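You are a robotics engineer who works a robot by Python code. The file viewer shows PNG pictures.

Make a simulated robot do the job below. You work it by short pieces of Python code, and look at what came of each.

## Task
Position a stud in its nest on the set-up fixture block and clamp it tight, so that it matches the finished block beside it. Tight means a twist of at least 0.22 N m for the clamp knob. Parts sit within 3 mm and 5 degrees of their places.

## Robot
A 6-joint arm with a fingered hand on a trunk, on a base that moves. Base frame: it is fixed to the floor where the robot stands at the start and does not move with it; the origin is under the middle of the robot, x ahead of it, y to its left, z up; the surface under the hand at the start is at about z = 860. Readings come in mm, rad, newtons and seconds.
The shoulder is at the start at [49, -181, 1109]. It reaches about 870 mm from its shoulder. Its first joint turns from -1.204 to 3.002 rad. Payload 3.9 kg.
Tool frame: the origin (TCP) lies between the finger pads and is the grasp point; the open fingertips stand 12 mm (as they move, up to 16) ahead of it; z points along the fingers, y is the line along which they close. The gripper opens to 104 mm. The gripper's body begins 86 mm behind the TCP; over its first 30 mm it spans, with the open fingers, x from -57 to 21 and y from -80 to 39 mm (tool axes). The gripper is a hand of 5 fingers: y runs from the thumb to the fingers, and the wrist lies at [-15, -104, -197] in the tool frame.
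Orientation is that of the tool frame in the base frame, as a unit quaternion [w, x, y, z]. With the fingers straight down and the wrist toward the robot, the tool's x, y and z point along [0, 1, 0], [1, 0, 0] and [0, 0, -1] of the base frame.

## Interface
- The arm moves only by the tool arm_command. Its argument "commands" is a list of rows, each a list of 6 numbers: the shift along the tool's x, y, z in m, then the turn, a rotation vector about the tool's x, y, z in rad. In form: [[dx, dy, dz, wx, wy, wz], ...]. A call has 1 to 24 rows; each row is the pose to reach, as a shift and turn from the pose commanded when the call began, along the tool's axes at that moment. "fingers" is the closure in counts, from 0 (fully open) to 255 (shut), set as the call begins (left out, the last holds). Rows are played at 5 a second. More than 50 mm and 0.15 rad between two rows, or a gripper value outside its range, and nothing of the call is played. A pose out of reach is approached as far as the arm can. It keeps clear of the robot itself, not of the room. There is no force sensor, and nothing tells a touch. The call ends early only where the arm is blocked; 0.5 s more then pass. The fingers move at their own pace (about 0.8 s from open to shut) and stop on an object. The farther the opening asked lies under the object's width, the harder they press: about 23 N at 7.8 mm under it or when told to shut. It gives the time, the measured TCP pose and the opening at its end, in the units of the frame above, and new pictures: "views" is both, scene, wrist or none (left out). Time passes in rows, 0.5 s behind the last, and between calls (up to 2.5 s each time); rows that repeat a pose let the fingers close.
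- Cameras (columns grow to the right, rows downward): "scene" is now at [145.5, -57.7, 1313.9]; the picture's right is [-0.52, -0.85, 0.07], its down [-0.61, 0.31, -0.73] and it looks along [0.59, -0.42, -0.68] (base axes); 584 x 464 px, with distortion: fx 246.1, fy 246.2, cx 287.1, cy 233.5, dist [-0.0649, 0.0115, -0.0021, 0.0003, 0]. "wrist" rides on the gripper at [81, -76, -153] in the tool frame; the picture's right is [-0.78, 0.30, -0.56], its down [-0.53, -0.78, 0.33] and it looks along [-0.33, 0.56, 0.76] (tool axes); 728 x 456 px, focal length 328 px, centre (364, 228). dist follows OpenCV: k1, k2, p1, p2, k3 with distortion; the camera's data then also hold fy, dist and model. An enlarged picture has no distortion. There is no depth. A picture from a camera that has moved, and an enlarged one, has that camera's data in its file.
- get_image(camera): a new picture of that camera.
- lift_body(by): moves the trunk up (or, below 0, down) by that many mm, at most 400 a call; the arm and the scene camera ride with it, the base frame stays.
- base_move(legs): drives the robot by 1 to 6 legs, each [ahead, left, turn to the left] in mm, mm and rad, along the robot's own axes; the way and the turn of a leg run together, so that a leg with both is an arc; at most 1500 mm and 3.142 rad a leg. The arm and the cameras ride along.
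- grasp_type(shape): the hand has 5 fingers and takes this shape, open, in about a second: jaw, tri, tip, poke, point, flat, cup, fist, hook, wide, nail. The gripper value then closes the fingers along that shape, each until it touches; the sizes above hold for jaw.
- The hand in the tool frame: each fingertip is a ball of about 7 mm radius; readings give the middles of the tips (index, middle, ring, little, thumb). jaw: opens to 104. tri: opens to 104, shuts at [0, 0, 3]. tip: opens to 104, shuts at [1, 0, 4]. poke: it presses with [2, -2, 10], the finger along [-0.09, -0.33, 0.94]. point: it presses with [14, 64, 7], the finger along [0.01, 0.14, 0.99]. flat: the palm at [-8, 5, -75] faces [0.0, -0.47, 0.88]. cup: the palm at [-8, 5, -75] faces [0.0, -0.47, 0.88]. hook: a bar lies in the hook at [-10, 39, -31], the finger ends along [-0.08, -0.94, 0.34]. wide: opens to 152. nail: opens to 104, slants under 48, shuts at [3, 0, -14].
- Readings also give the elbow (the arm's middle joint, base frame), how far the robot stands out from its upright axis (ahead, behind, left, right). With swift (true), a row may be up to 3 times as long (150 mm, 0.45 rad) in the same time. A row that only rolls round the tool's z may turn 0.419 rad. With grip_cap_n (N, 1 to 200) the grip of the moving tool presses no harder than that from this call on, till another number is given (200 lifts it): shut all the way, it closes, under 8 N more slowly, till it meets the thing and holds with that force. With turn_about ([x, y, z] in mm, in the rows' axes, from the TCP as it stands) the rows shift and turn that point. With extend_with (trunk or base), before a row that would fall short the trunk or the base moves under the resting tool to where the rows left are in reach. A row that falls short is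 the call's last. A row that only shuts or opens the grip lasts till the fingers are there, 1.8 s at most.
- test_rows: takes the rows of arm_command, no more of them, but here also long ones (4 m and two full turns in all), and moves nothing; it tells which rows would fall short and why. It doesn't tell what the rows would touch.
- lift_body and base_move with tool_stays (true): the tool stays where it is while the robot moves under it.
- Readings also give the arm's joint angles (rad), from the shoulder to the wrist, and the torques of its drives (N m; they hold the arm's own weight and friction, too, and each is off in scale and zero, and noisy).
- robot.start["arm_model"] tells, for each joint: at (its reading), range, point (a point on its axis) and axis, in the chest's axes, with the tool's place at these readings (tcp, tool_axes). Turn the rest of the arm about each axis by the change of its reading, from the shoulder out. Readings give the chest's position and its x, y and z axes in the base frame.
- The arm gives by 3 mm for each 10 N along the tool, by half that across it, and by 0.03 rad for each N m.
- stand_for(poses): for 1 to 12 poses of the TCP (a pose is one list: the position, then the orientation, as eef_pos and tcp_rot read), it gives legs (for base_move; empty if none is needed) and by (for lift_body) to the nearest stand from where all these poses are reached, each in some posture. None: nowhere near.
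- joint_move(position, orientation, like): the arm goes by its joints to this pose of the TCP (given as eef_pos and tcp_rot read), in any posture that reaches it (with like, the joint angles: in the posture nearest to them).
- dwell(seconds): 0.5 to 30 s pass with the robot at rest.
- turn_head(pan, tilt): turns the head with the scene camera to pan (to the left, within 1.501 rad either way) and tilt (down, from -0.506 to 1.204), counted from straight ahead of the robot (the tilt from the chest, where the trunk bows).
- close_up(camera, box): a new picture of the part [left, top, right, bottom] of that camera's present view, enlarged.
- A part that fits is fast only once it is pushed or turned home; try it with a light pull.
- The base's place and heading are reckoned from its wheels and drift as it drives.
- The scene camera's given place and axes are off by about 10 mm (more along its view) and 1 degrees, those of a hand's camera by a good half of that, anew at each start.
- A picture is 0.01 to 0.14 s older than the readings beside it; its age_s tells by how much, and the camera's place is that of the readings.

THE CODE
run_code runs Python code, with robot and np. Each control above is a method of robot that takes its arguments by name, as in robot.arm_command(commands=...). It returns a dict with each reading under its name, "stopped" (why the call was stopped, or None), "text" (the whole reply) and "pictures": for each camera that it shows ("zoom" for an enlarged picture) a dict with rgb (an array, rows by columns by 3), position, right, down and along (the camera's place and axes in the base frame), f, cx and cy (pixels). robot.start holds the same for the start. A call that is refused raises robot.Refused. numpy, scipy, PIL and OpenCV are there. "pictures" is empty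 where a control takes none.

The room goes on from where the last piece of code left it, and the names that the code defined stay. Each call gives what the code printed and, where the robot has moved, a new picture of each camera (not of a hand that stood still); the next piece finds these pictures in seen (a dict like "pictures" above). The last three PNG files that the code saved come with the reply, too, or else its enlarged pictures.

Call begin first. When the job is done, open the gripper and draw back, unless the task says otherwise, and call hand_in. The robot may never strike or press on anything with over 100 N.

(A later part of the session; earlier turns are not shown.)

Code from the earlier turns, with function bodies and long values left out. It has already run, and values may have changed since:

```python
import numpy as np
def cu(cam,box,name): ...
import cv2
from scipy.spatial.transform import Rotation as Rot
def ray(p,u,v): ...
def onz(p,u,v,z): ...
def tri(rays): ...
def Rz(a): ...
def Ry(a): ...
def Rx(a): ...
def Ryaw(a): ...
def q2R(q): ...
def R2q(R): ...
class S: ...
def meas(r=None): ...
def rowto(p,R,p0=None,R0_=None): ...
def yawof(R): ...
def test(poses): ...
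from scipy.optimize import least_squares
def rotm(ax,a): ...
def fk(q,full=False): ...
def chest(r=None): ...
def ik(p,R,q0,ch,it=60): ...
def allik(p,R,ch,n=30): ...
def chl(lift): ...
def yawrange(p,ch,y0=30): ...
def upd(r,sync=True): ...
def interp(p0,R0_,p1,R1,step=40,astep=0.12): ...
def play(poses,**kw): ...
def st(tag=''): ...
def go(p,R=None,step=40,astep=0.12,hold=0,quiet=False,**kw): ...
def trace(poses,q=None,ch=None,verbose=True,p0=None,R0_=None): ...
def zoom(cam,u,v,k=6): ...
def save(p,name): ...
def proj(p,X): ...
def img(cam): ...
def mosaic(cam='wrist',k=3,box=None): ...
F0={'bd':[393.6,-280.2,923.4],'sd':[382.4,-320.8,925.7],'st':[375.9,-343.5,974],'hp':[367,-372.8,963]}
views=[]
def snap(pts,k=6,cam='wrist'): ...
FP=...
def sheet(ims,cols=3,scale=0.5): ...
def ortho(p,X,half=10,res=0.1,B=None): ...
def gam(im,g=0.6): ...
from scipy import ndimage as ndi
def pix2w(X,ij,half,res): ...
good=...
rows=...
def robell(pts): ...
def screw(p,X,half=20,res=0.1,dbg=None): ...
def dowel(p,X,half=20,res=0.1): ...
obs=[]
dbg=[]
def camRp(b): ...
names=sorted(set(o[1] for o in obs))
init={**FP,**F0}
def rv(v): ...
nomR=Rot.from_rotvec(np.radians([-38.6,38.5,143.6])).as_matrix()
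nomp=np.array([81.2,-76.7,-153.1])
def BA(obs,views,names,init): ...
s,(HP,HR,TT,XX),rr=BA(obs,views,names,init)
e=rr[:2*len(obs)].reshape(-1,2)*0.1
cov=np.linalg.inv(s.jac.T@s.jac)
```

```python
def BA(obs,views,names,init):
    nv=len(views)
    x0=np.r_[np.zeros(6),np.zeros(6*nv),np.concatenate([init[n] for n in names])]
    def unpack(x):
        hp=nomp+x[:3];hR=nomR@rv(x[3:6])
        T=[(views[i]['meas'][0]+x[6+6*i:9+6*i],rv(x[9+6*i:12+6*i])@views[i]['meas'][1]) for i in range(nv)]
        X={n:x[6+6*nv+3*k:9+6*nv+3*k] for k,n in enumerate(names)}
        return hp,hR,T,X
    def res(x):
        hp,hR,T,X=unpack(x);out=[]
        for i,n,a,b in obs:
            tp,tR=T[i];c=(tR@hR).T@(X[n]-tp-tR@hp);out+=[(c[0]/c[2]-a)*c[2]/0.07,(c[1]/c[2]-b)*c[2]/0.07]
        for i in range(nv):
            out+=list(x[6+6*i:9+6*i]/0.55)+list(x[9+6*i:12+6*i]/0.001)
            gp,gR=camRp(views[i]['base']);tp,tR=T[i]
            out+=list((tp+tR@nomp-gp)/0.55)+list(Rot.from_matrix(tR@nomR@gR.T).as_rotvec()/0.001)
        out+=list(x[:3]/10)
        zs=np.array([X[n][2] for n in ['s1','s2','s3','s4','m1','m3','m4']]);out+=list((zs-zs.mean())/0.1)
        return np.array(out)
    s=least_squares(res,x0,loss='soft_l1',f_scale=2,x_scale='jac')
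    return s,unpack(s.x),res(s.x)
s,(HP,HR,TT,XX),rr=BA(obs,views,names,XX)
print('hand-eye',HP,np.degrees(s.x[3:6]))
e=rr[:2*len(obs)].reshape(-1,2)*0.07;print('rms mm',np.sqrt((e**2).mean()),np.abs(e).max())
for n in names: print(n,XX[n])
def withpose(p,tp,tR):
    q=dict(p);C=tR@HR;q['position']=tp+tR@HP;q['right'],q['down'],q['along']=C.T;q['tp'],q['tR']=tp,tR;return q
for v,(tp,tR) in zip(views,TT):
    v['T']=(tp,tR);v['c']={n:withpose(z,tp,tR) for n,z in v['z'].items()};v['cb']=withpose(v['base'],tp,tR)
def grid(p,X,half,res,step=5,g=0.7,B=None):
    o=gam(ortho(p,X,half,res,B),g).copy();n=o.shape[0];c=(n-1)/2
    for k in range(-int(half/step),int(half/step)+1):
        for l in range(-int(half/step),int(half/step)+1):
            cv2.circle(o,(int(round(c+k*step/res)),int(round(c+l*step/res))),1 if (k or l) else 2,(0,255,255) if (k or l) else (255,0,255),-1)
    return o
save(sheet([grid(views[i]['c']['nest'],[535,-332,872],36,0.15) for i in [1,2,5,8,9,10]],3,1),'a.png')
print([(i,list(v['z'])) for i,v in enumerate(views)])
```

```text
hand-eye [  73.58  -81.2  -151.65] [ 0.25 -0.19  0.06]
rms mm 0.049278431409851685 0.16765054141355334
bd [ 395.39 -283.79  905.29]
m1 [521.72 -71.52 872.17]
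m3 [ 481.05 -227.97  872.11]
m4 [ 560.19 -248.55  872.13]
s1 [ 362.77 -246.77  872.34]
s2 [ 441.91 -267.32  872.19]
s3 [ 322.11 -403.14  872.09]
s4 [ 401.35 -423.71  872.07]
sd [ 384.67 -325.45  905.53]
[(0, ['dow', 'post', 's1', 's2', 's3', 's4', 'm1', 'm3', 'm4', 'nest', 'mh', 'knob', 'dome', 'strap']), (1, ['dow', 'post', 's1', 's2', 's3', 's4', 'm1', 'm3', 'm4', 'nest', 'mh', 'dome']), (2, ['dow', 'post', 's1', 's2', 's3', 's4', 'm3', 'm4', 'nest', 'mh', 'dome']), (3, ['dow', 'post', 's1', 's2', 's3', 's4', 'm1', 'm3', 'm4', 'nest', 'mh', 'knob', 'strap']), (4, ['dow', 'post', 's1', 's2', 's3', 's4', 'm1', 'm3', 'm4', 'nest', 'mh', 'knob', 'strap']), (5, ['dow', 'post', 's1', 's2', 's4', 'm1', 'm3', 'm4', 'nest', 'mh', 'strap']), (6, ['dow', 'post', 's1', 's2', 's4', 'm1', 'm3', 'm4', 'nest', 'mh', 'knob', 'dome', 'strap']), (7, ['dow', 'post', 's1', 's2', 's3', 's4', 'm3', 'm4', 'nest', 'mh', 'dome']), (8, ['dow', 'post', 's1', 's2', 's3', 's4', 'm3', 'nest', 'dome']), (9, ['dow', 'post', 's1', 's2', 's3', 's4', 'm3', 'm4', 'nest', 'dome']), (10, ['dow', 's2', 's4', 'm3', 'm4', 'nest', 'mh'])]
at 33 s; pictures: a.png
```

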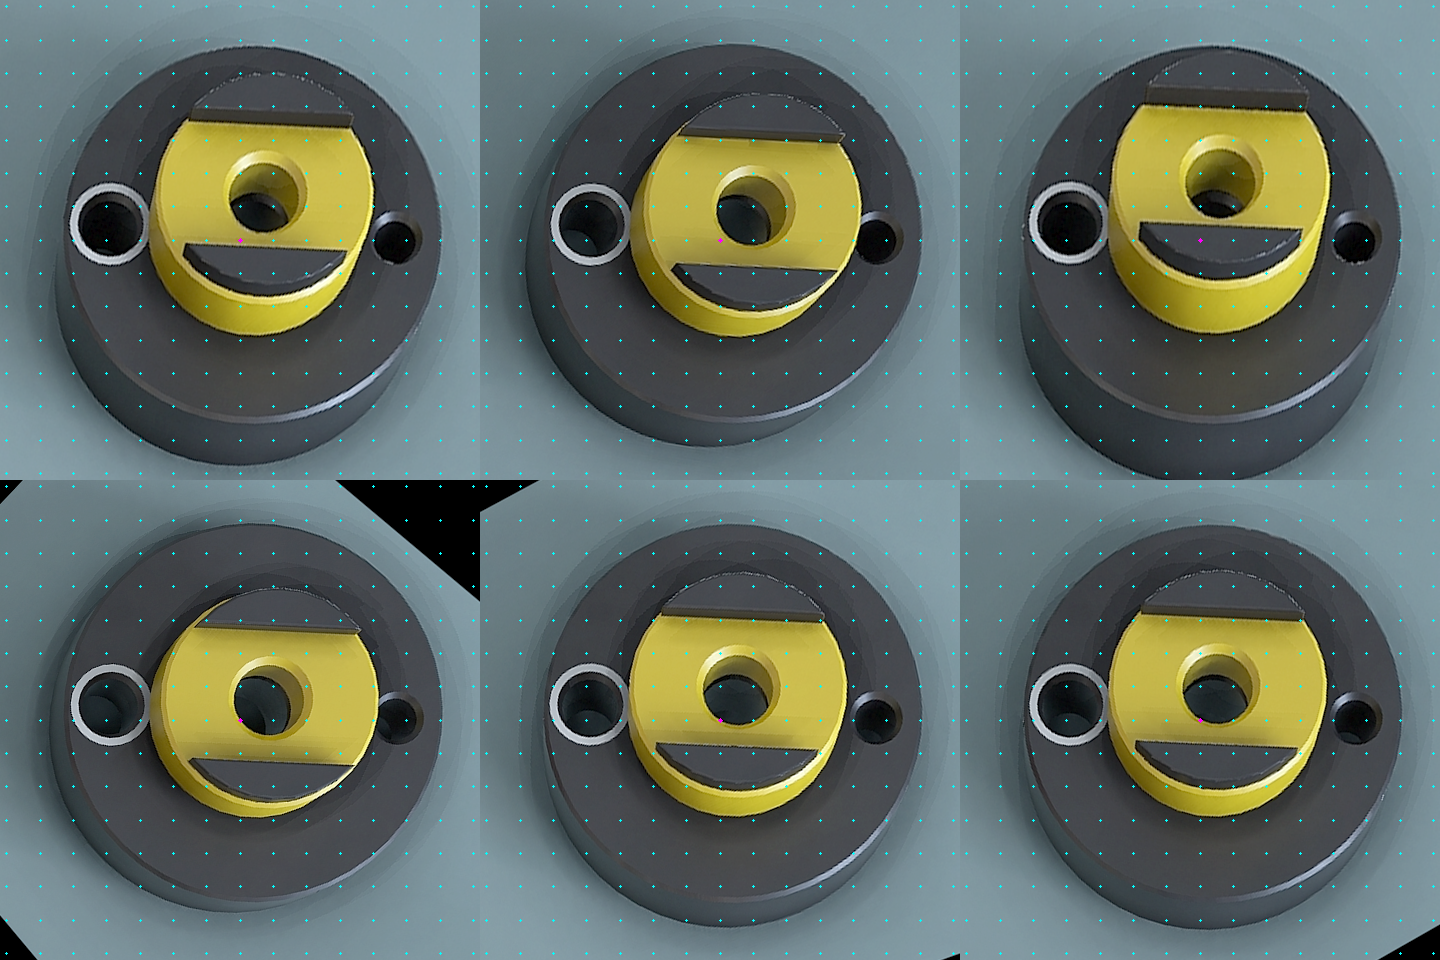

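```python
from scipy.optimize import minimize
def circ(c,r,n=72,R=None,a0=0,a1=360):
    th=np.radians(np.linspace(a0,a1,n,endpoint=False));u=np.c_[np.cos(th),np.sin(th),np.zeros(n)]
    if R is not None: u=u@R.T
    return np.array(c,float)+r*u,u
def prep(p,sig=1.0):
    k='_s%g'%sig
    if k not in p: p[k]=cv2.GaussianBlur(np.log(p['rgb'].astype(np.float32)+15),(0,0),sig)
    return p[k]
def samp(p,X,sig=1.0):
    uv=(proj(p,X)-0.5).astype(np.float32)
    return cv2.remap(prep(p,sig),uv[None,:,0],uv[None,:,1],cv2.INTER_LINEAR,borderMode=cv2.BORDER_REPLICATE)[0]
def samp(p,X,sig=1.0):
    uv=proj(p,X)-0.5;I=prep(p,sig)
    return np.stack([ndi.map_coordinates(I[...,c],[uv[:,1],uv[:,0]],order=1,mode='nearest') for c in range(3)],1)
def cscore(p,c,r,d=0.25,sig=1.0,R=None,a0=0,a1=360,sign=0):
    X,u=circ(c,r,72,R,a0,a1);g=samp(p,X+d*u,sig)-samp(p,X-d*u,sig)
    if sign: return np.mean(np.tanh(sign*g.mean(1)*3))
    return np.mean(np.sqrt(np.linalg.norm(g,axis=1)+1e-4))
def fitc(ps,c,r,fixz=False,fixr=False,sign=0,arcs=None,span=0.6):
    x=np.r_[c,r].astype(float);free=[0,1]+([] if fixz else [2])+([] if fixr else [3])
    for d,sig,sp in [(0.5,2.0,span),(0.2,1.0,0.2)]:
        def f(y):
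            w=x.copy();w[free]=y
            return -sum(cscore(p,w[:3],w[3],d,sig,sign=sign,**(arcs[i] if arcs else {})) for i,p in enumerate(ps))
        y0=x[free];o=minimize(f,y0,method='Nelder-Mead',options=dict(initial_simplex=np.vstack([y0,y0+sp*np.eye(len(y0))]),xatol=0.01,fatol=1e-5))
        x[free]=o.x
    return x
def draw(p,circs=(),pts=(),lines=(),g=0.7,col=(0,255,0)):
    im=gam(p['rgb'],g).copy()
    for cc in circs:
        X,_=circ(cc[0],cc[1],60,cc[2] if len(cc)>2 else None)
        for u,v in proj(p,X)-0.5:
            if 0<=u<im.shape[1]-1 and 0<=v<im.shape[0]-1: im[int(round(v)),int(round(u))]=col
    for X in pts:
        u,v=proj(p,X)[0]-0.5; cv2.drawMarker(im,(int(round(u)),int(round(v))),(255,0,255),cv2.MARKER_CROSS,9,1)
    for A,B_ in lines:
        for u,v in proj(p,np.linspace(A,B_,40))-0.5:
            if 0<=u<im.shape[1]-1 and 0<=v<im.shape[0]-1: im[int(round(v)),int(round(u))]=col
    return im
nv=[views[i]['c']['nest'] for i in [0,1,2,5,6,7,8,9,10]]
ring=fitc(nv,[537.3,-312.6,872],6.1,sign=-1);print('ring out',ring)
print('ring in',fitc(nv,ring[:3],4.9,sign=1))
sh=fitc([views[i]['c']['nest'] for i in [1,5,9,10]],[535.4,-355.8,872],3.9);print('small',sh)
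ch_=fitc(nv,[536.3,-334.2,880],6.2);print('centre chamfer',ch_)
print('centre bore',fitc(nv,[536.3,-334.2,879],4.9,sign=1))
print('flange',fitc(nv,[536.3,-334.2,871.5],28.2))
save(sheet([grid(views[i]['c']['dow'],[395.39,-283.79,909],8,0.05,2) for i in [1,3,4,5,9]]+[grid(views[i]['c']['dow'],[384.67,-325.45,909],8,0.05,2) for i in [1,3,4,5,9]]+[grid(views[i]['c']['post'],[378.4,-349.8,958],8,0.05,2) for i in [1,3,4,5,9]]+[grid(views[i]['c']['post'],[370,-382,944],12,0.075,2) for i in [0,3,4,5,9]],5,1),'a.png')
```

```text
ring out [ 537.04 -312.4   872.62    6.01]
ring in [ 537.07 -312.55  872.57    4.93]
small [ 534.64 -354.25  872.48    3.87]
centre chamfer [ 536.1  -333.99  879.35    5.13]
centre bore [ 536.09 -333.96  879.35    5.14]
flange [ 536.38 -334.13  872.05   27.92]
at 33 s; pictures: a.png
```

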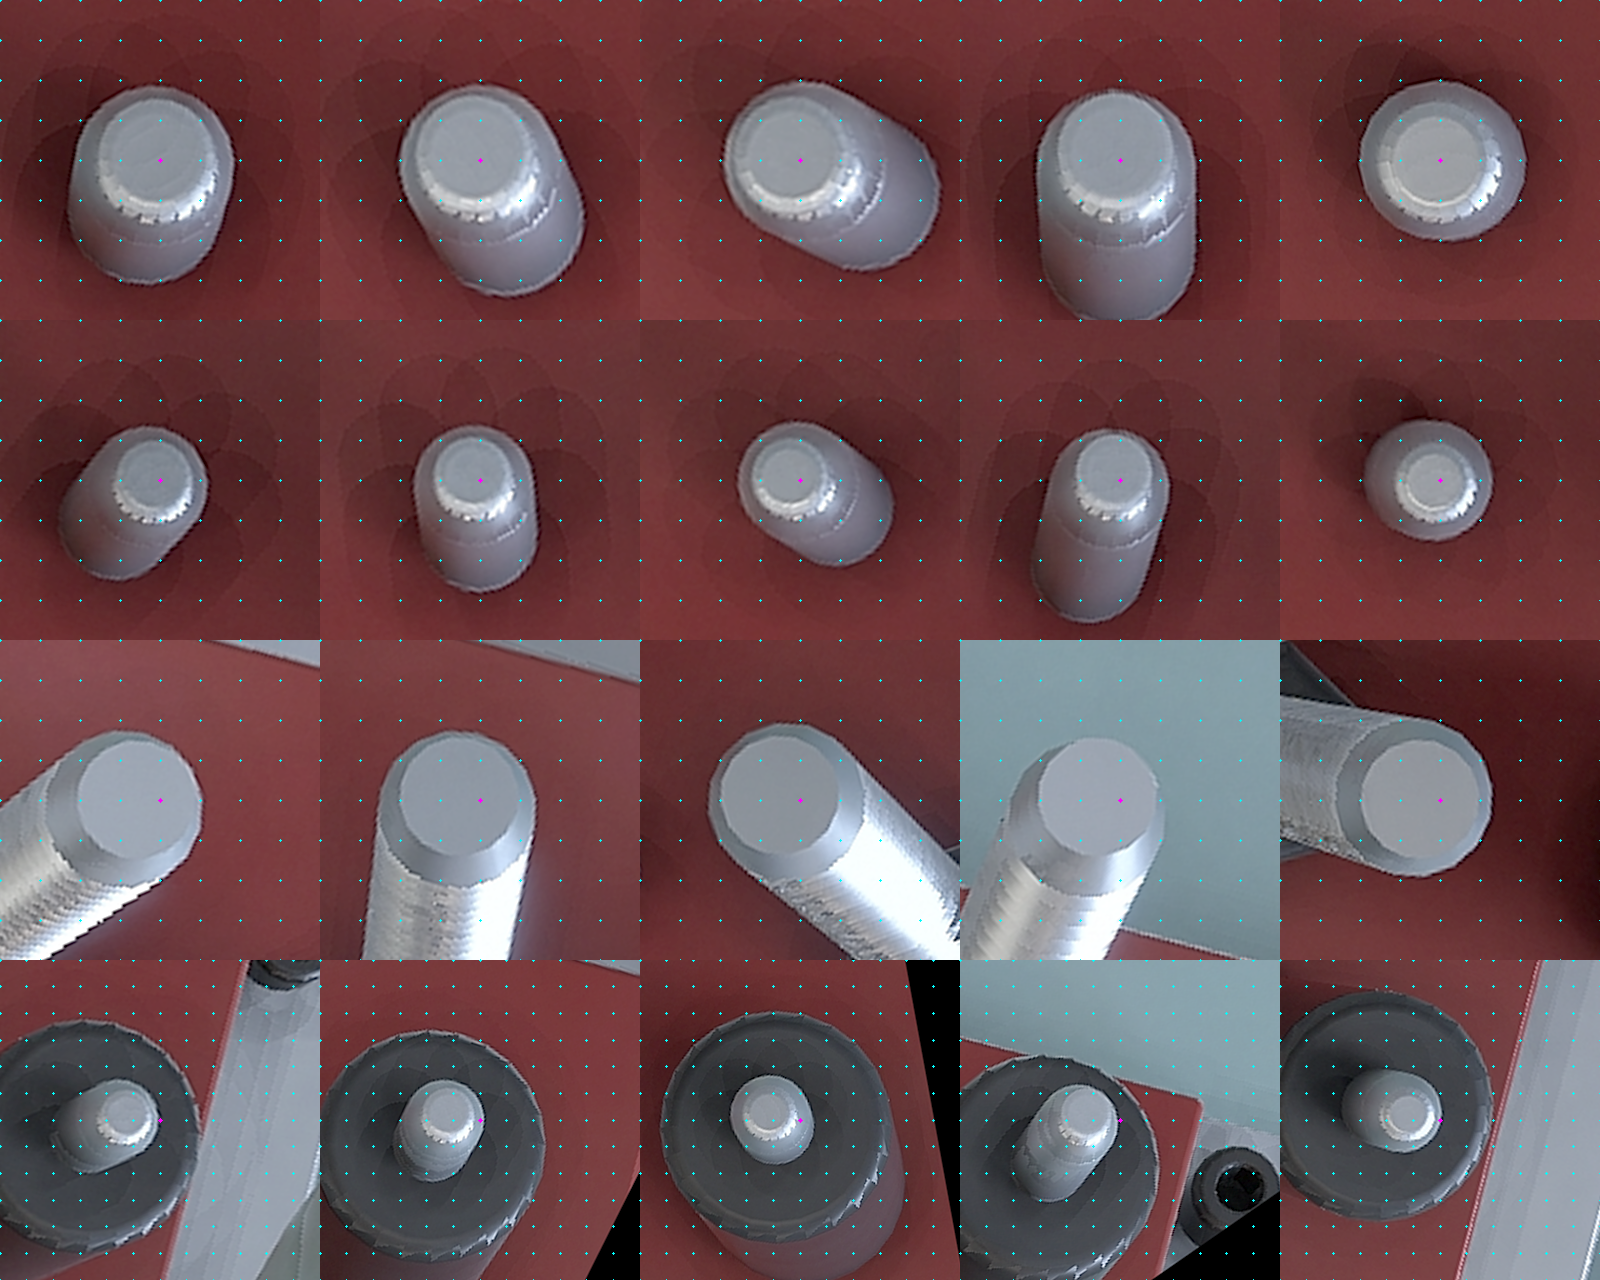

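```python
def oray(p,X,half,res,ij):
    W=pix2w(X,ij,half,res);o=np.array(p['position']);d=W-o;return o,d/np.linalg.norm(d)
def otri(ps,X,half,res,ijs):
    x,e=tri([oray(p,X,half,res,ij) for p,ij in zip(ps,ijs)]);return x,np.round(e,2)
V=lambda n,I:[views[i]['c'][n] for i in I]
BD,e=otri(V('dow',[1,3,4,5,9]),[395.39,-283.79,909],8,0.05,[(155,149),(153,151),(151,155),(154,142),(157,159)]);print(BD,e)
SD,e=otri(V('dow',[1,3,4,5,9]),[384.67,-325.45,909],8,0.05,[(156,151),(153,153),(150,157),(154,145),(155,160)]);print(SD,e)
ST,e=otri(V('post',[1,3,4,5,9]),[378.4,-349.8,958],8,0.05,[(139,158),(137,158),(139,156),(138,156),(139,158)]);print(ST,e)
HPN,e=otri(V('post',[0,3,4,5,9]),[370,-382,944],12,0.075,[(126,152),(127,152),(129,152),(126,151),(128,153)]);print(HPN,e)
print(np.linalg.norm((BD-SD)[:2]),np.linalg.norm((ST-SD)[:2]),np.linalg.norm((ST-HPN)[:2]),np.degrees(np.arctan2(*(BD-HPN)[[1,0]])),np.degrees(np.arctan2(*(BD-SD)[[1,0]])))
print('post top',fitc(V('post',[0,3,4,5,9]),[HPN[0],HPN[1],936],8.3))
# dowel base
ims=[]
for z in [899,900,901,902]:
    ims+= [draw(p,[([BD[0],BD[1],z],4),([SD[0],SD[1],z],3)]) for p in V('dow',[5])]
    print(z,[round(cscore(p,[BD[0],BD[1],z],4,0.2),3) for p in V('dow',[1,3,4,5,7])])
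zs=np.arange(897,904,0.2);sc=[sum(cscore(p,[BD[0],BD[1],z],4,0.15) for p in V('dow',[1,3,4,5,7])) for z in zs];print('red top',zs[np.argmax(sc)])
zs=np.arange(856,864,0.2);sc=[sum(cscore(p,[536.3,-334.1,z],28,0.2) for p in nv) for z in zs];print('nest bottom',zs[np.argmax(sc)],np.round(sc,2))
save(sheet([gam(views[i]['c']['knob']['rgb']) for i in [0,3,4,6]]+[gam(views[i]['c']['strap']['rgb']) for i in [0,6]],2,1),'a.png')
save(sheet([gam(views[i]['c']['dome']['rgb']) for i in [0,1,8,6]],2,1),'b.png')
```

```text
[ 395.5  -283.63  910.04] [0.18 0.06 0.17 0.18 0.14]
[ 384.73 -325.12  909.99] [0.13 0.07 0.15 0.16 0.07]
[ 378.5  -348.74  958.05] [0.04 0.08 0.08 0.05 0.04]
[ 370.58 -379.59  943.94] [0.07 0.02 0.12 0.12 0.11]
42.86114262104392 24.423764557224292 31.85627489235844 75.44339617133033 75.4539577703446
post top [ 370.61 -379.55  936.26    8.86]
899 [np.float32(0.572), np.float32(0.405), np.float32(0.406), np.float32(0.417), np.float32(0.484)]
900 [np.float32(0.706), np.float32(0.591), np.float32(0.567), np.float32(0.495), np.float32(0.629)]
901 [np.float32(0.677), np.float32(0.667), np.float32(0.686), np.float32(0.629), np.float32(0.558)]
902 [np.float32(0.619), np.float32(0.503), np.float32(0.526), np.float32(0.491), np.float32(0.557)]
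red top 900.6000000000008
nest bottom 859.6000000000008 [2.57 2.59 2.6  2.62 2.62 2.63 2.65 2.69 2.75 2.81 2.91 3.02 3.13 3.25 3.36 3.47 3.57 3.62 3.64 3.57 3.41 3.2  2.93 2.67 2.52 2.52 2.52 2.52 2.5
 2.45 2.41 2.37 2.33 2.32 2.32 2.3  2.27 2.23 2.18 2.15]
at 33 s; pictures: a.png, b.png
```

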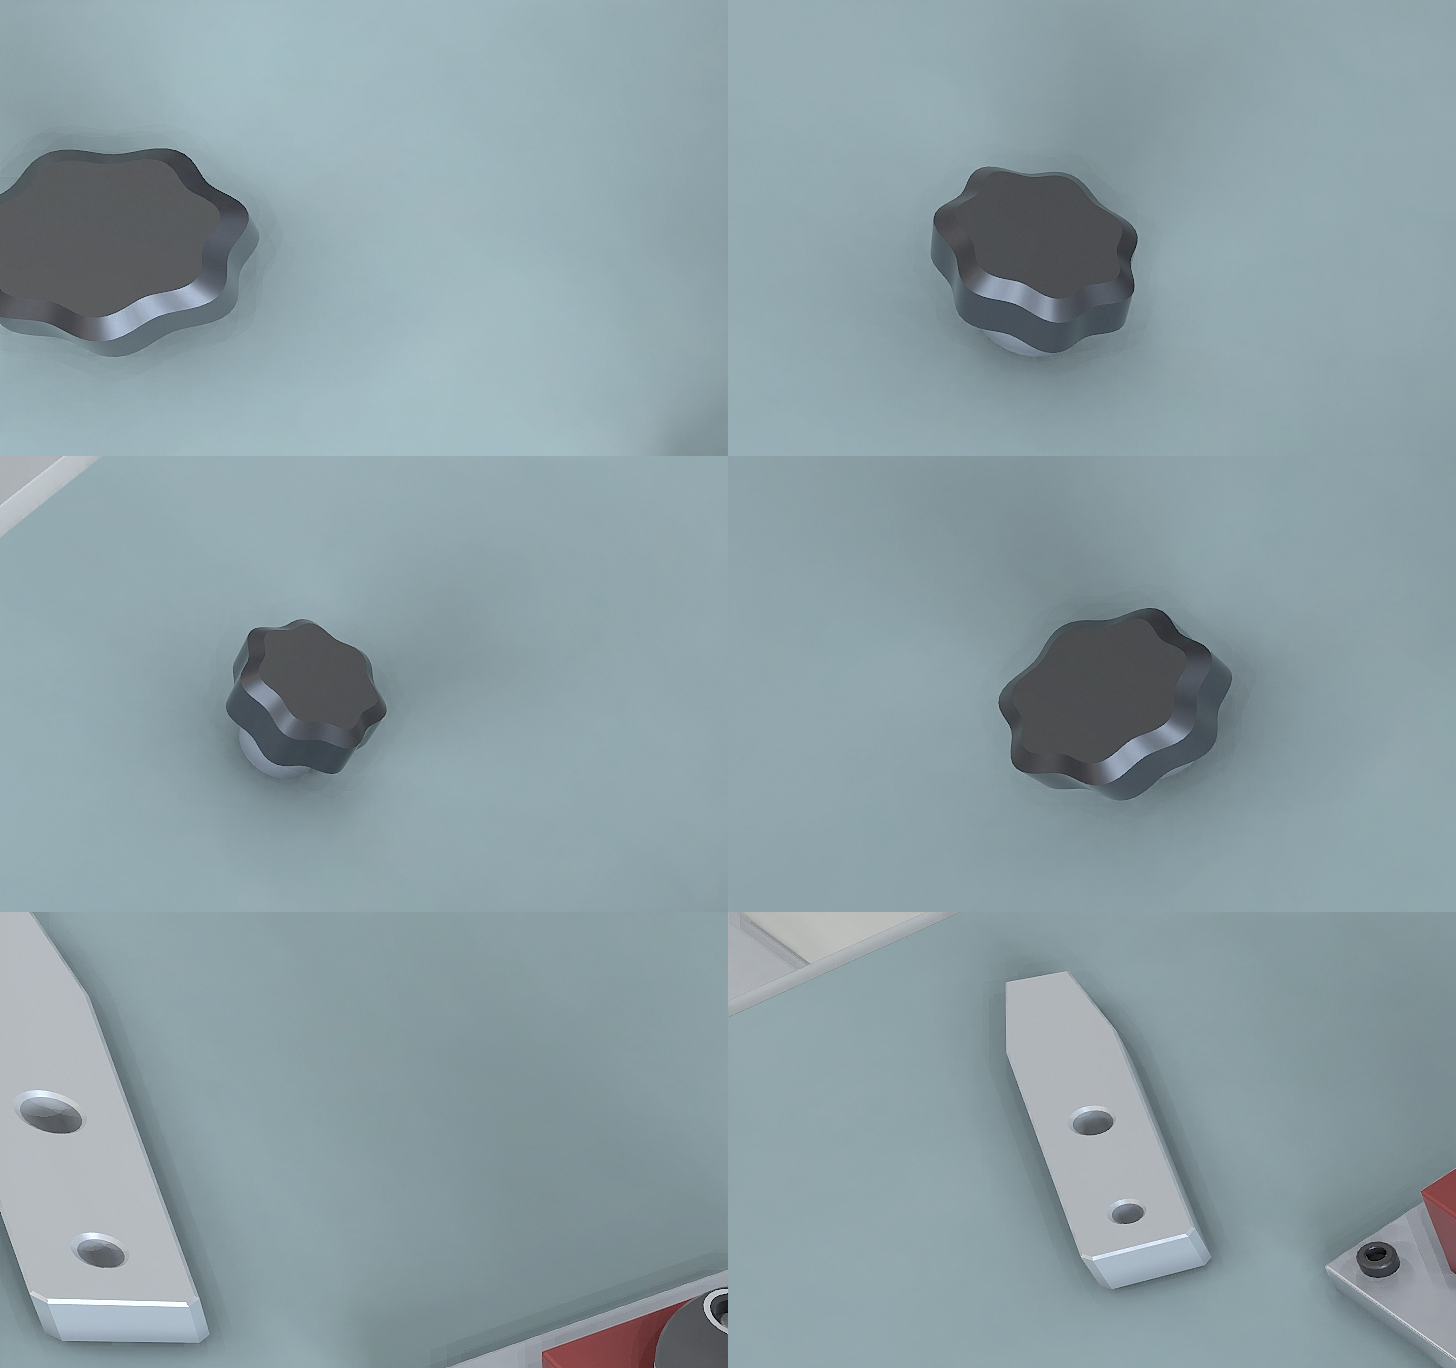

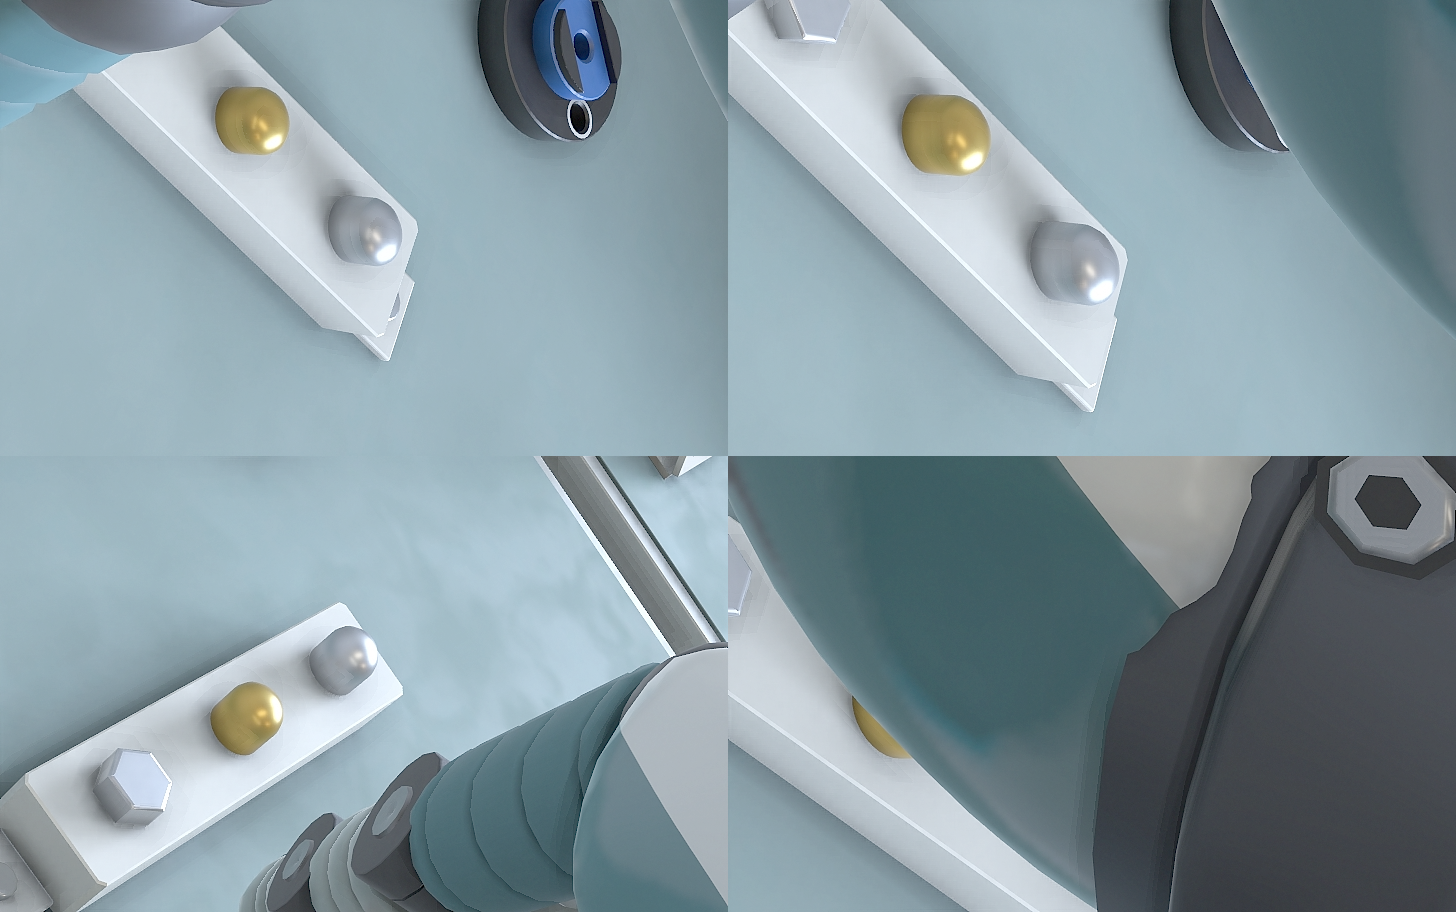

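```python
r=robot.grasp_type(shape='tri');S.last=r;print(r['text'])
def fing(c,n=3,**kw):
    r=play([(S.p,S.R)]*n,fingers=int(c),**kw);return r
tri_tab={};ims=[]
for c in [60,90,120,150,180,210,235,255]:
    r=fing(c,2,views='wrist');tri_tab[c]=(r['finger_gap'],np.array(r['fingertips']));print(c,r['finger_gap'],r['fingertips'])
    if c in (90,150,210,255): ims.append(r['pictures']['wrist']['rgb'])
save(sheet(ims,2,1),'a.png')
```

```text
clock: 34.0
eef_pos: [470.0, -379.9, 1029.6]
tcp_rot: [0.0, 0.708, 0.707, -0.002]
finger_gap: 102.1
shape: tri
fingertips: [[7.7, 57.7, 2.1], [-9.2, 59.9, 4.0], [-24.5, -7.5, -53.4], [-36.1, -9.3, -57.5], [0.5, -59.9, 1.9]]
joint angles: [0.572, 0.438, 0.0, 1.609, 0.429, -1.527, 0.014]
joint torques: [15.25, 5.87, -0.47, 5.98, -0.69, 0.68, -0.04]
elbow: [100.8, -319.8, 1082.7]
trunk travel left (down, up): [-419.0, 38.0]
robot x, y, heading: [-100.0, -0.9, -0.005]
stands out: [645.0, 284.0, 284.0, 443.0]
chest position: [-125.8, -3.8, 1315.9]
chest axes: [[1.0, 0.0, -0.006], [0.0, 1.0, 0.0031], [0.006, -0.0031, 1.0]]
head pan, tilt: [-0.501, 0.85]
60 79.6 [[9.1, 46.6, 3.6], [-8.8, 46.9, 3.8], [-24.3, -7.1, -55.4], [-36.2, -7.8, -61.9], [0.0, -48.4, 2.3]]
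90 67.7 [[9.7, 40.0, 3.3], [-9.3, 41.5, 4.1], [-24.3, -7.1, -55.4], [-36.1, -7.9, -61.5], [-0.2, -41.8, 2.9]]
120 54.2 [[9.6, 34.0, 4.2], [-9.1, 34.0, 4.3], [-24.7, -7.6, -56.1], [-36.3, -8.1, -61.3], [0.1, -34.9, 3.1]]
150 42.9 [[9.9, 27.3, 4.4], [-8.4, 27.7, 4.1], [-25.2, -6.7, -54.7], [-37.7, -8.1, -62.0], [-0.2, -28.4, 3.2]]
180 29.6 [[8.5, 21.7, 4.3], [-9.3, 21.4, 3.8], [-25.2, -6.7, -54.7], [-36.6, -8.2, -62.1], [-0.1, -22.0, 3.1]]
210 14.8 [[9.6, 15.2, 3.7], [-9.0, 15.0, 4.1], [-24.5, -7.0, -56.9], [-36.2, -7.6, -63.2], [0.0, -16.4, 2.9]]
235 9.3 [[9.0, 11.2, 4.5], [-8.2, 11.2, 4.3], [-24.8, -7.2, -55.2], [-36.1, -8.3, -62.2], [-1.1, -11.5, 2.3]]
255 0.0 [[8.3, 3.6, 3.8], [-9.1, 0.7, 3.8], [-24.5, -6.7, -58.1], [-35.8, -8.2, -64.9], [0.2, -0.7, 1.4]]
at 44 s; pictures: scene, wrist, a.png
```

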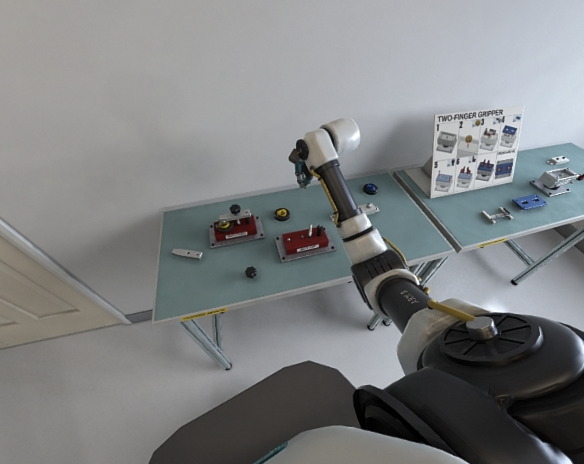

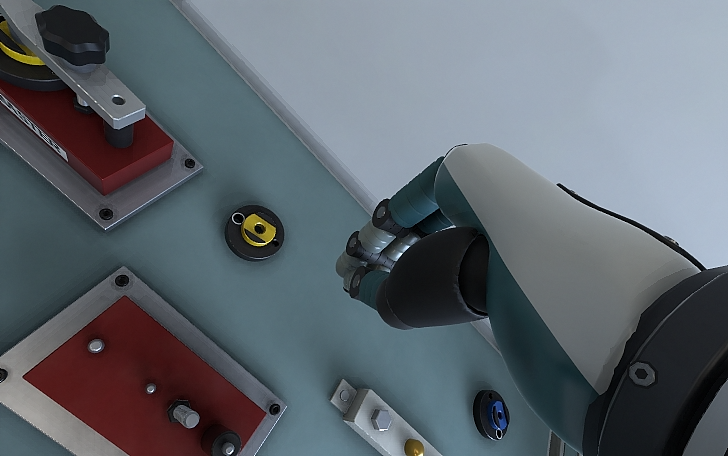

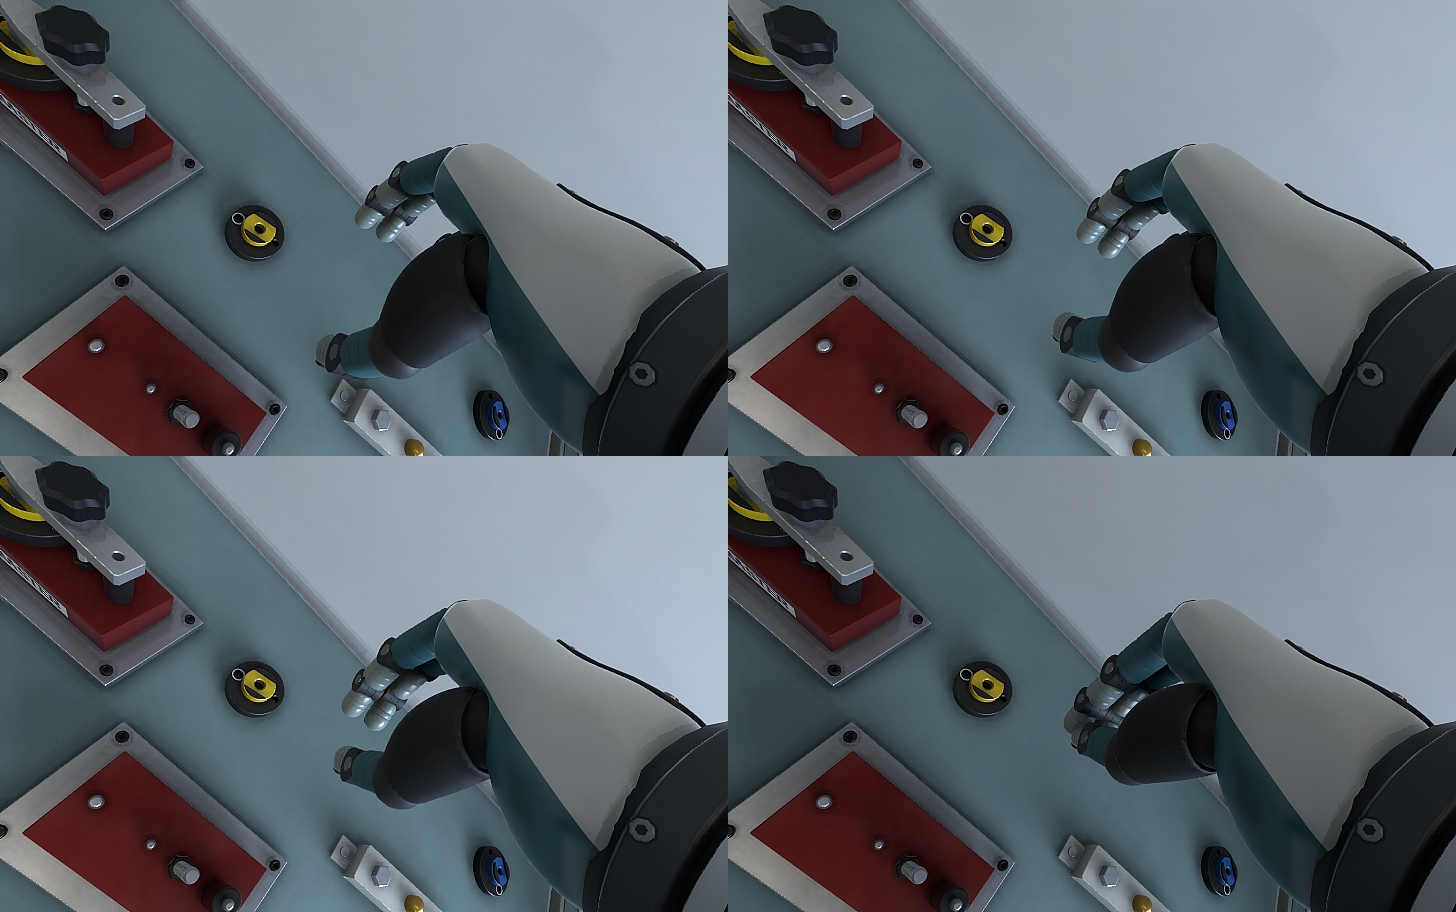

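```python
LM={n:XX[n].copy() for n in ['s1','s2','s3','s4','m1','m3','m4']}
def reading(b):
    "mean of the two pose readings"
    tp,tR=meas();gp,gR=camRp(b);R2=gR@nomR.T
    R=rv(0.5*Rot.from_matrix(R2@tR.T).as_rotvec())@tR
    return (tp+gp-R@nomp)/2,R
def loc(names=None,show=None,verbose=True,extra=None):
    b=img('wrist');tp,tR=reading(b);cb=withpose(b,tp,tR);ob=[];dbg=[]
    for n in (names or LM):
        X=LM[n]
        if (X-cb['position'])@cb['along']<20: continue
        u,v=proj(cb,X)[0]
        if not(14<u<714 and 14<v<442): continue
        z=withpose(zoom('wrist',u,v,6),tp,tR)
        try: uv=screw(z,X,half=11,dbg=dbg)
        except Exception as ex: continue
        o,d=ray(z,*uv);dev=np.linalg.norm(np.cross(X-o,d))
        if dev<2.5: ob.append((n,X,(uv[0]-z['cx'])/z['f'],(uv[1]-z['cy'])/z['f']))
    for n,X,a,b_ in (extra or []): ob.append((n,X,a,b_))
    def res(x):
        p=tp+x[:3];R=rv(x[3:])@tR;out=[]
        for n,X,a,b_ in ob:
            c=(R@HR).T@(X-p-R@HP);out+=[(c[0]/c[2]-a)*c[2]/0.08,(c[1]/c[2]-b_)*c[2]/0.08]
        return np.r_[out,x[:3]/0.45,x[3:]/0.0008]
    while True:
        s=least_squares(res,np.zeros(6),loss='soft_l1',f_scale=2,x_scale=[1,1,1,.003,.003,.003])
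        e=np.linalg.norm(res(s.x)[:2*len(ob)].reshape(-1,2),axis=1)*0.08
        if len(ob) and e.max()>0.3: ob.pop(int(e.argmax()))
        else: break
    p=tp+s.x[:3];R=rv(s.x[3:])@tR
    if verbose: print('loc',p,'-cmd',p-S.p,'rot-cmd',np.degrees(Rot.from_matrix(R@S.R.T).as_rotvec()),'-read',s.x[:3],{o[0]:round(float(x),2) for o,x in zip(ob,e)})
    if show and dbg: save(sheet(dbg,7,1),show)
    S.T=(p,R);S.cb=withpose(b,p,R)
    return p,R
def zat(X,k=5):
    u,v=proj(S.cb,X)[0];return withpose(zoom('wrist',u,v,k),*S.T)
NC=np.array([536.2,-334.05,872.6])
pk=37.3
path=[([NC[0],NC[1],1000],Ryaw(pk)),([NC[0],NC[1],873],Ryaw(pk)),([NC[0],NC[1],1000],Ryaw(pk)),([390,-304,1000],Ryaw(25)),([390,-304,913],Ryaw(25))]
trace(path);print(test(path))
fing(70,2)
go([NC[0],NC[1],1030],Ryaw(pk));go([NC[0],NC[1],915],step=25,hold=2)
loc(show='b.png')
z=zat(NC,4);save(draw(z,[(NC,28),(ring[:3],6)]),'a.png')
```

```text
-> [ 536.2  -334.05 1000.  ] 37 [ 0.9   0.34  0.    1.01  0.69 -1.47 -0.78] 0.0 True
-> [ 536.2  -334.05  873.  ] 37 [ 0.98  0.29  0.    0.47  0.73 -1.11 -1.08] 0.0001 True
-> [ 536.2  -334.05 1000.  ] 37 [ 0.9   0.34  0.    1.01  0.69 -1.47 -0.78] 0.0 True
-> [ 390 -304 1000] 25 [ 0.29  0.52  0.    1.95  0.74 -1.55 -0.17] 0.0 True
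-> [ 390 -304  913] 25 [ 0.2   0.43  0.    1.8   0.66 -1.36 -0.31] 0.0 True
every row is in reach
fingertips at the last pose, as now bent (base frame): [[390.0, -295.0, 909.0], [395.0, -312.0, 910.0], [394.0, -329.0, 971.0], [398.0, -340.0, 978.0], [389.0, -304.0, 911.0]]
 p [ 538.  -335.  1030.7] err [ 1.8  -0.95  0.7 ] rot err deg [-0.26 -0.    0.08] yaw 37.4 gap 74.8 q [ 0.93  0.34  0.    1.06  0.68 -1.54 -0.74] t 46.9
 p [ 536.2 -335.   914. ] err [ 0.   -0.95 -1.  ] rot err deg [-0.1   0.05 -0.02] yaw 37.3 gap 74.8 q [ 0.88  0.31  0.    0.8   0.69 -1.27 -0.91] t 48.6
loc [ 535.36 -333.8   914.53] -cmd [-0.84  0.25 -0.47] rot-cmd [-0.12  0.01 -0.01] -read [-0.38  0.96  0.47] {'s2': 0.04, 'm3': 0.02, 'm4': 0.04}
at 49 s; pictures: scene, wrist, b.png, a.png
```

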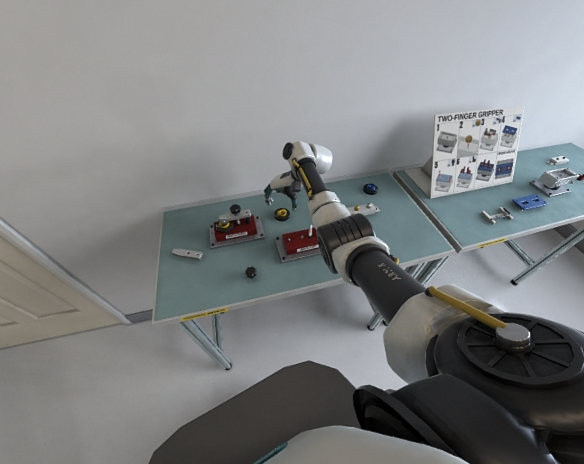

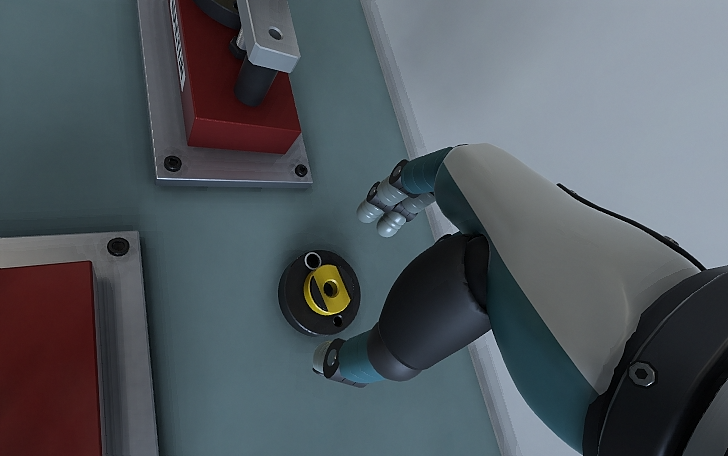

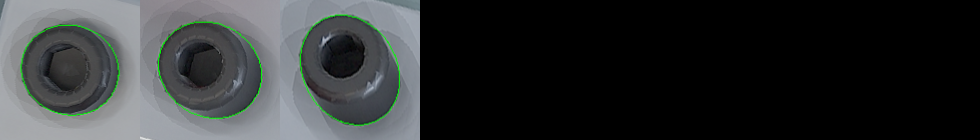

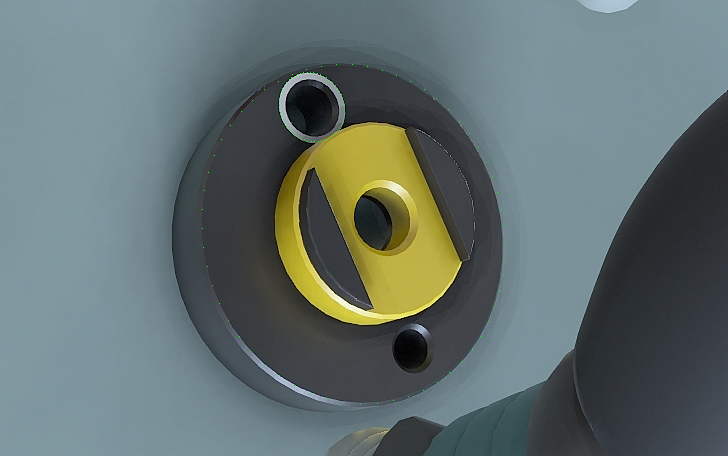

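```python
nv2=nv+[z,z,z]
A=fitc(nv2,ring[:3],6.0,sign=-1);print('ring o',A)
B=fitc(nv2,ring[:3],4.93,sign=1);print('ring i',B)
C=fitc([views[i]['c']['nest'] for i in [1,5,9,10]]+[z,z],[535.3,-355.6,872.5],3.87,span=0.2);print('small o',C)
C2=fitc([views[i]['c']['nest'] for i in [1,5,9,10]]+[z,z],[535.3,-355.6,871.7],3.1,span=0.2);print('small i',C2)
D=fitc(nv2,[536.2,-334.05,880.5],6.3,span=0.2);print('c o',D)
E=fitc(nv2,[536.2,-334.05,879.35],5.14,span=0.2);print('c i',E)
F=fitc(nv2,[536.2,-334.05,880],16,span=0.2);print('boss top',F)
G=fitc(nv2,[536.2,-334.05,872.5],16,span=0.2);print('boss bottom',G)
H=fitc(nv2,[536.2,-334.05,871.8],28,span=0.2);print('fl top',H)
I=fitc(nv2,[536.2,-334.05,860.5],28,span=0.2);print('fl bot',I)
def draw(p,circs=(),pts=(),lines=(),g=0.7,col=(0,255,0),n=60):
    im=gam(p['rgb'],g).copy()
    P=[circ(cc[0],cc[1],n,cc[2] if len(cc)>2 else None)[0] for cc in circs]+[np.linspace(A,B_,30) for A,B_ in lines]
    for X in P:
        for u,v in proj(p,X)-0.5:
            if 0<=u<im.shape[1]-2 and 0<=v<im.shape[0]-2: im[int(v):int(v)+2,int(u):int(u)+2]=col
    for X in pts:
        u,v=proj(p,X)[0]-0.5; cv2.drawMarker(im,(int(round(u)),int(round(v))),(255,0,255),cv2.MARKER_CROSS,9,1)
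    return im
save(draw(z,[(w[:3],w[3]) for w in [A,B,C,D,E,F,G,H,I]],n=30),'a.png')
go([NC[0]+0.6,NC[1]-0.2,885],step=12,hold=1)
go([NC[0]+0.6,NC[1]-0.2,874],step=5,hold=2)
loc()
z=zat(NC-[0,0,3],2.6);save(draw(z,[(w[:3],w[3]) for w in [A,C,H]],n=30),'b.png')
```

```text
ring o [ 537.1  -312.44  872.5     6.02]
ring i [ 537.05 -312.54  872.57    4.94]
small o [ 534.71 -355.32  871.92    3.21]
small i [ 534.71 -355.32  871.92    3.21]
c o [ 536.6  -334.29  879.88    5.93]
c i [ 536.07 -333.98  879.35    5.13]
boss top [ 536.47 -334.01  880.35   15.61]
boss bottom [ 536.09 -333.98  872.96   15.91]
fl top [ 536.31 -334.13  872.08   27.89]
fl bot [ 535.98 -333.94  861.     28.34]
 p [ 535.9 -335.6  886.6] err [-0.9  -1.35  1.6 ] rot err deg [ 0.05  0.1  -0.02] yaw 37.3 gap 74.8 q [ 0.92  0.3   0.    0.64  0.71 -1.18 -0.99] t 50.3
 p [ 536.9 -333.3  875.9] err [0.1  0.95 1.9 ] rot err deg [ 0.    0.   -0.02] yaw 37.3 gap 74.8 q [ 0.94  0.29  0.    0.56  0.71 -1.14 -1.03] t 51.4
loc [ 535.23 -333.95  875.64] -cmd [-1.57  0.3   1.64] rot-cmd [-0.    0.05  0.01] -read [-0.93 -0.07 -0.37] {'s2': 0.02, 'm3': 0.04, 'm4': 0.05}
at 51 s; pictures: scene, wrist, a.png, b.png
```

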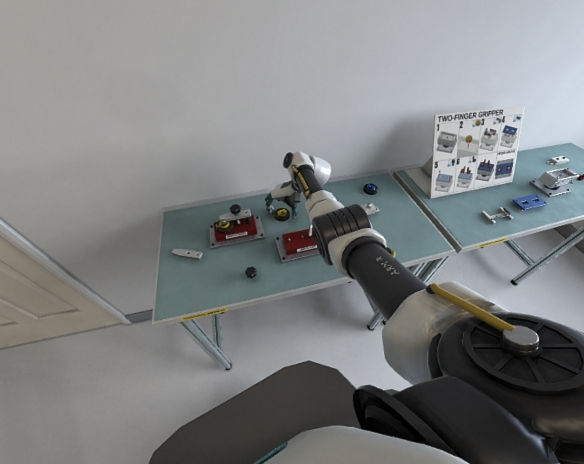

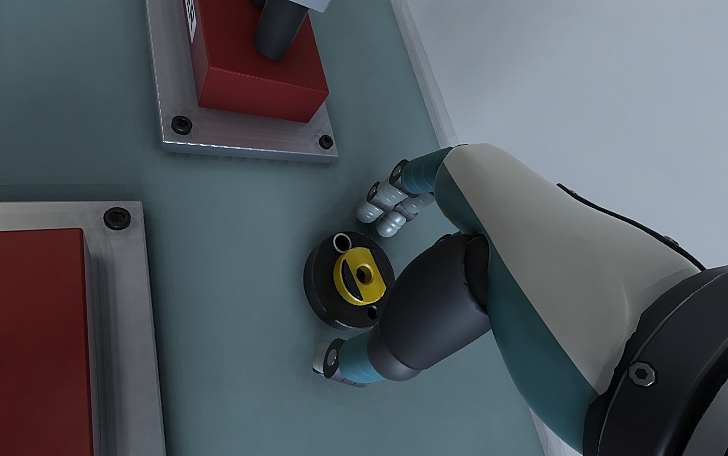

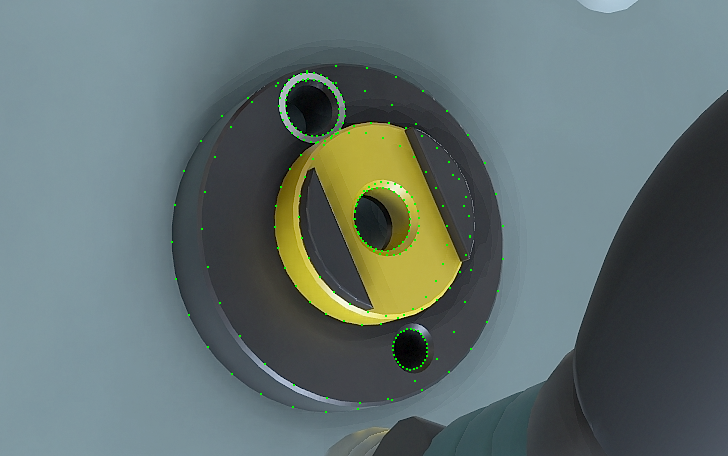

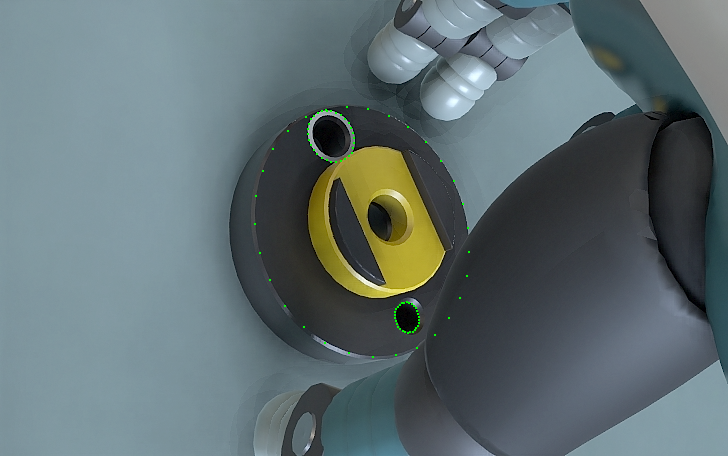

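```python
def tipsw(T=None):
    p,R=T or S.T; return p+np.array(S.last['fingertips'])@R.T
def sph(p,X,r):
    d=X-p['position'];d/=np.linalg.norm(d);a=np.cross(d,[0,0,1.]);a/=np.linalg.norm(a);return (X,r,np.c_[a,np.cross(d,a),d])
tw=tipsw();print(tw)
z1=zat(tw[0]*0.5+tw[1]*0.5,6);z2=zat(tw[4],6)
save(sheet([draw(z1,[sph(z1,tw[0],7),sph(z1,tw[1],7)],n=24),draw(z2,[sph(z2,tw[4],7)],n=24)],2,1),'a.png')
sc=img('scene');u,v=proj(sc,NC)[0];save(gam(zoom('scene',u,v,6)['rgb']),'b.png')
print(S.last['joint torques'])
```

```text
[[ 565.77 -300.11  871.51]
 [ 575.37 -313.54  871.2 ]
 [ 545.06 -357.67  931.33]
 [ 549.67 -367.99  937.73]
 [ 499.26 -360.99  872.37]]
[19.09, 3.05, -0.67, 6.74, -0.16, 0.3, 0.01]
at 51 s; pictures: a.png, b.png
```

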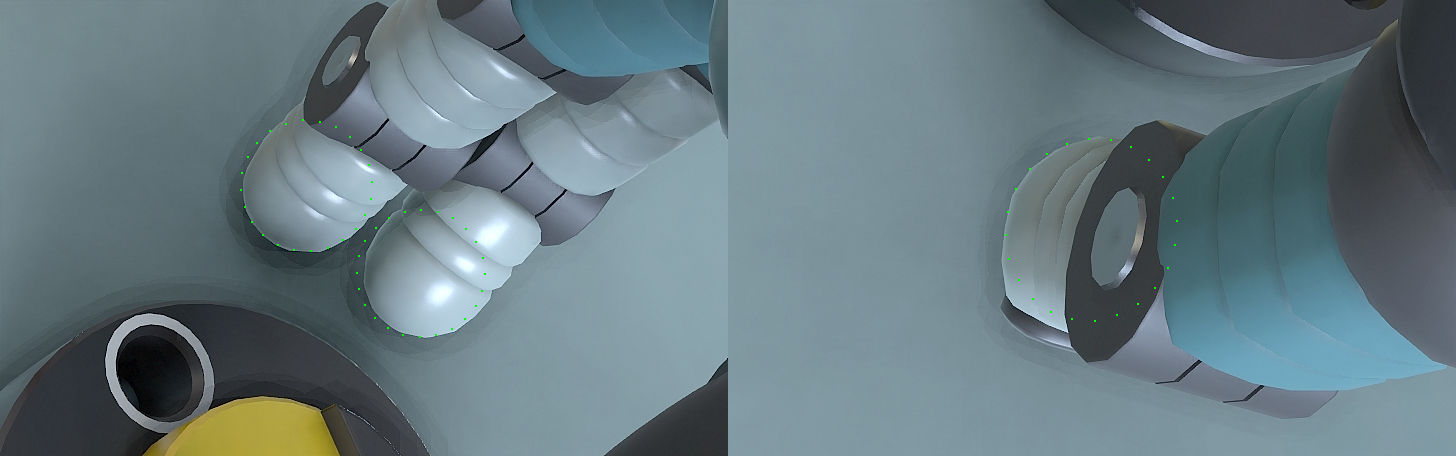

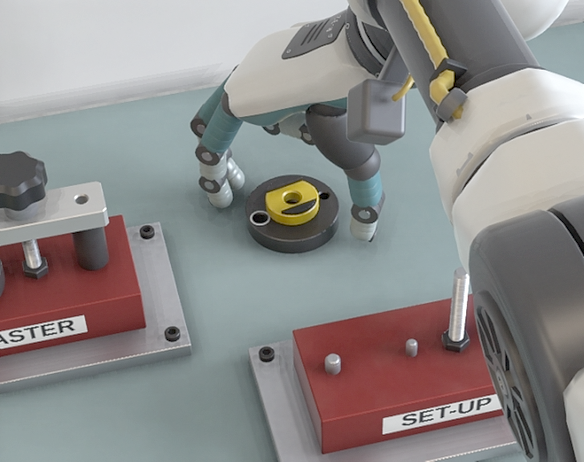

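```python
go(S.p+[0.9,-0.1,-3.0],hold=3)
print(S.last['joint torques'])
loc()
```

```text
p [ 538.3 -335.8  870.5] err [ 0.6  -1.45 -0.5 ] rot err deg [ 0.    0.   -0.02] yaw 37.3 gap 74.2 q [ 0.98  0.29  0.    0.47  0.72 -1.11 -1.07] t 52.7
[19.73, 3.22, -0.37, 6.47, -0.2, 0.31, 0.01]
loc [ 536.79 -334.02  871.63] -cmd [-0.91  0.33  0.63] rot-cmd [0.01 0.02 0.01] -read [-1.16  1.77  0.29] {'s2': 0.02, 'm3': 0.05, 'm4': 0.02}
at 53 s; pictures: scene, wrist, 224_zoom.png, 225_zoom.png, 226_zoom.png
```

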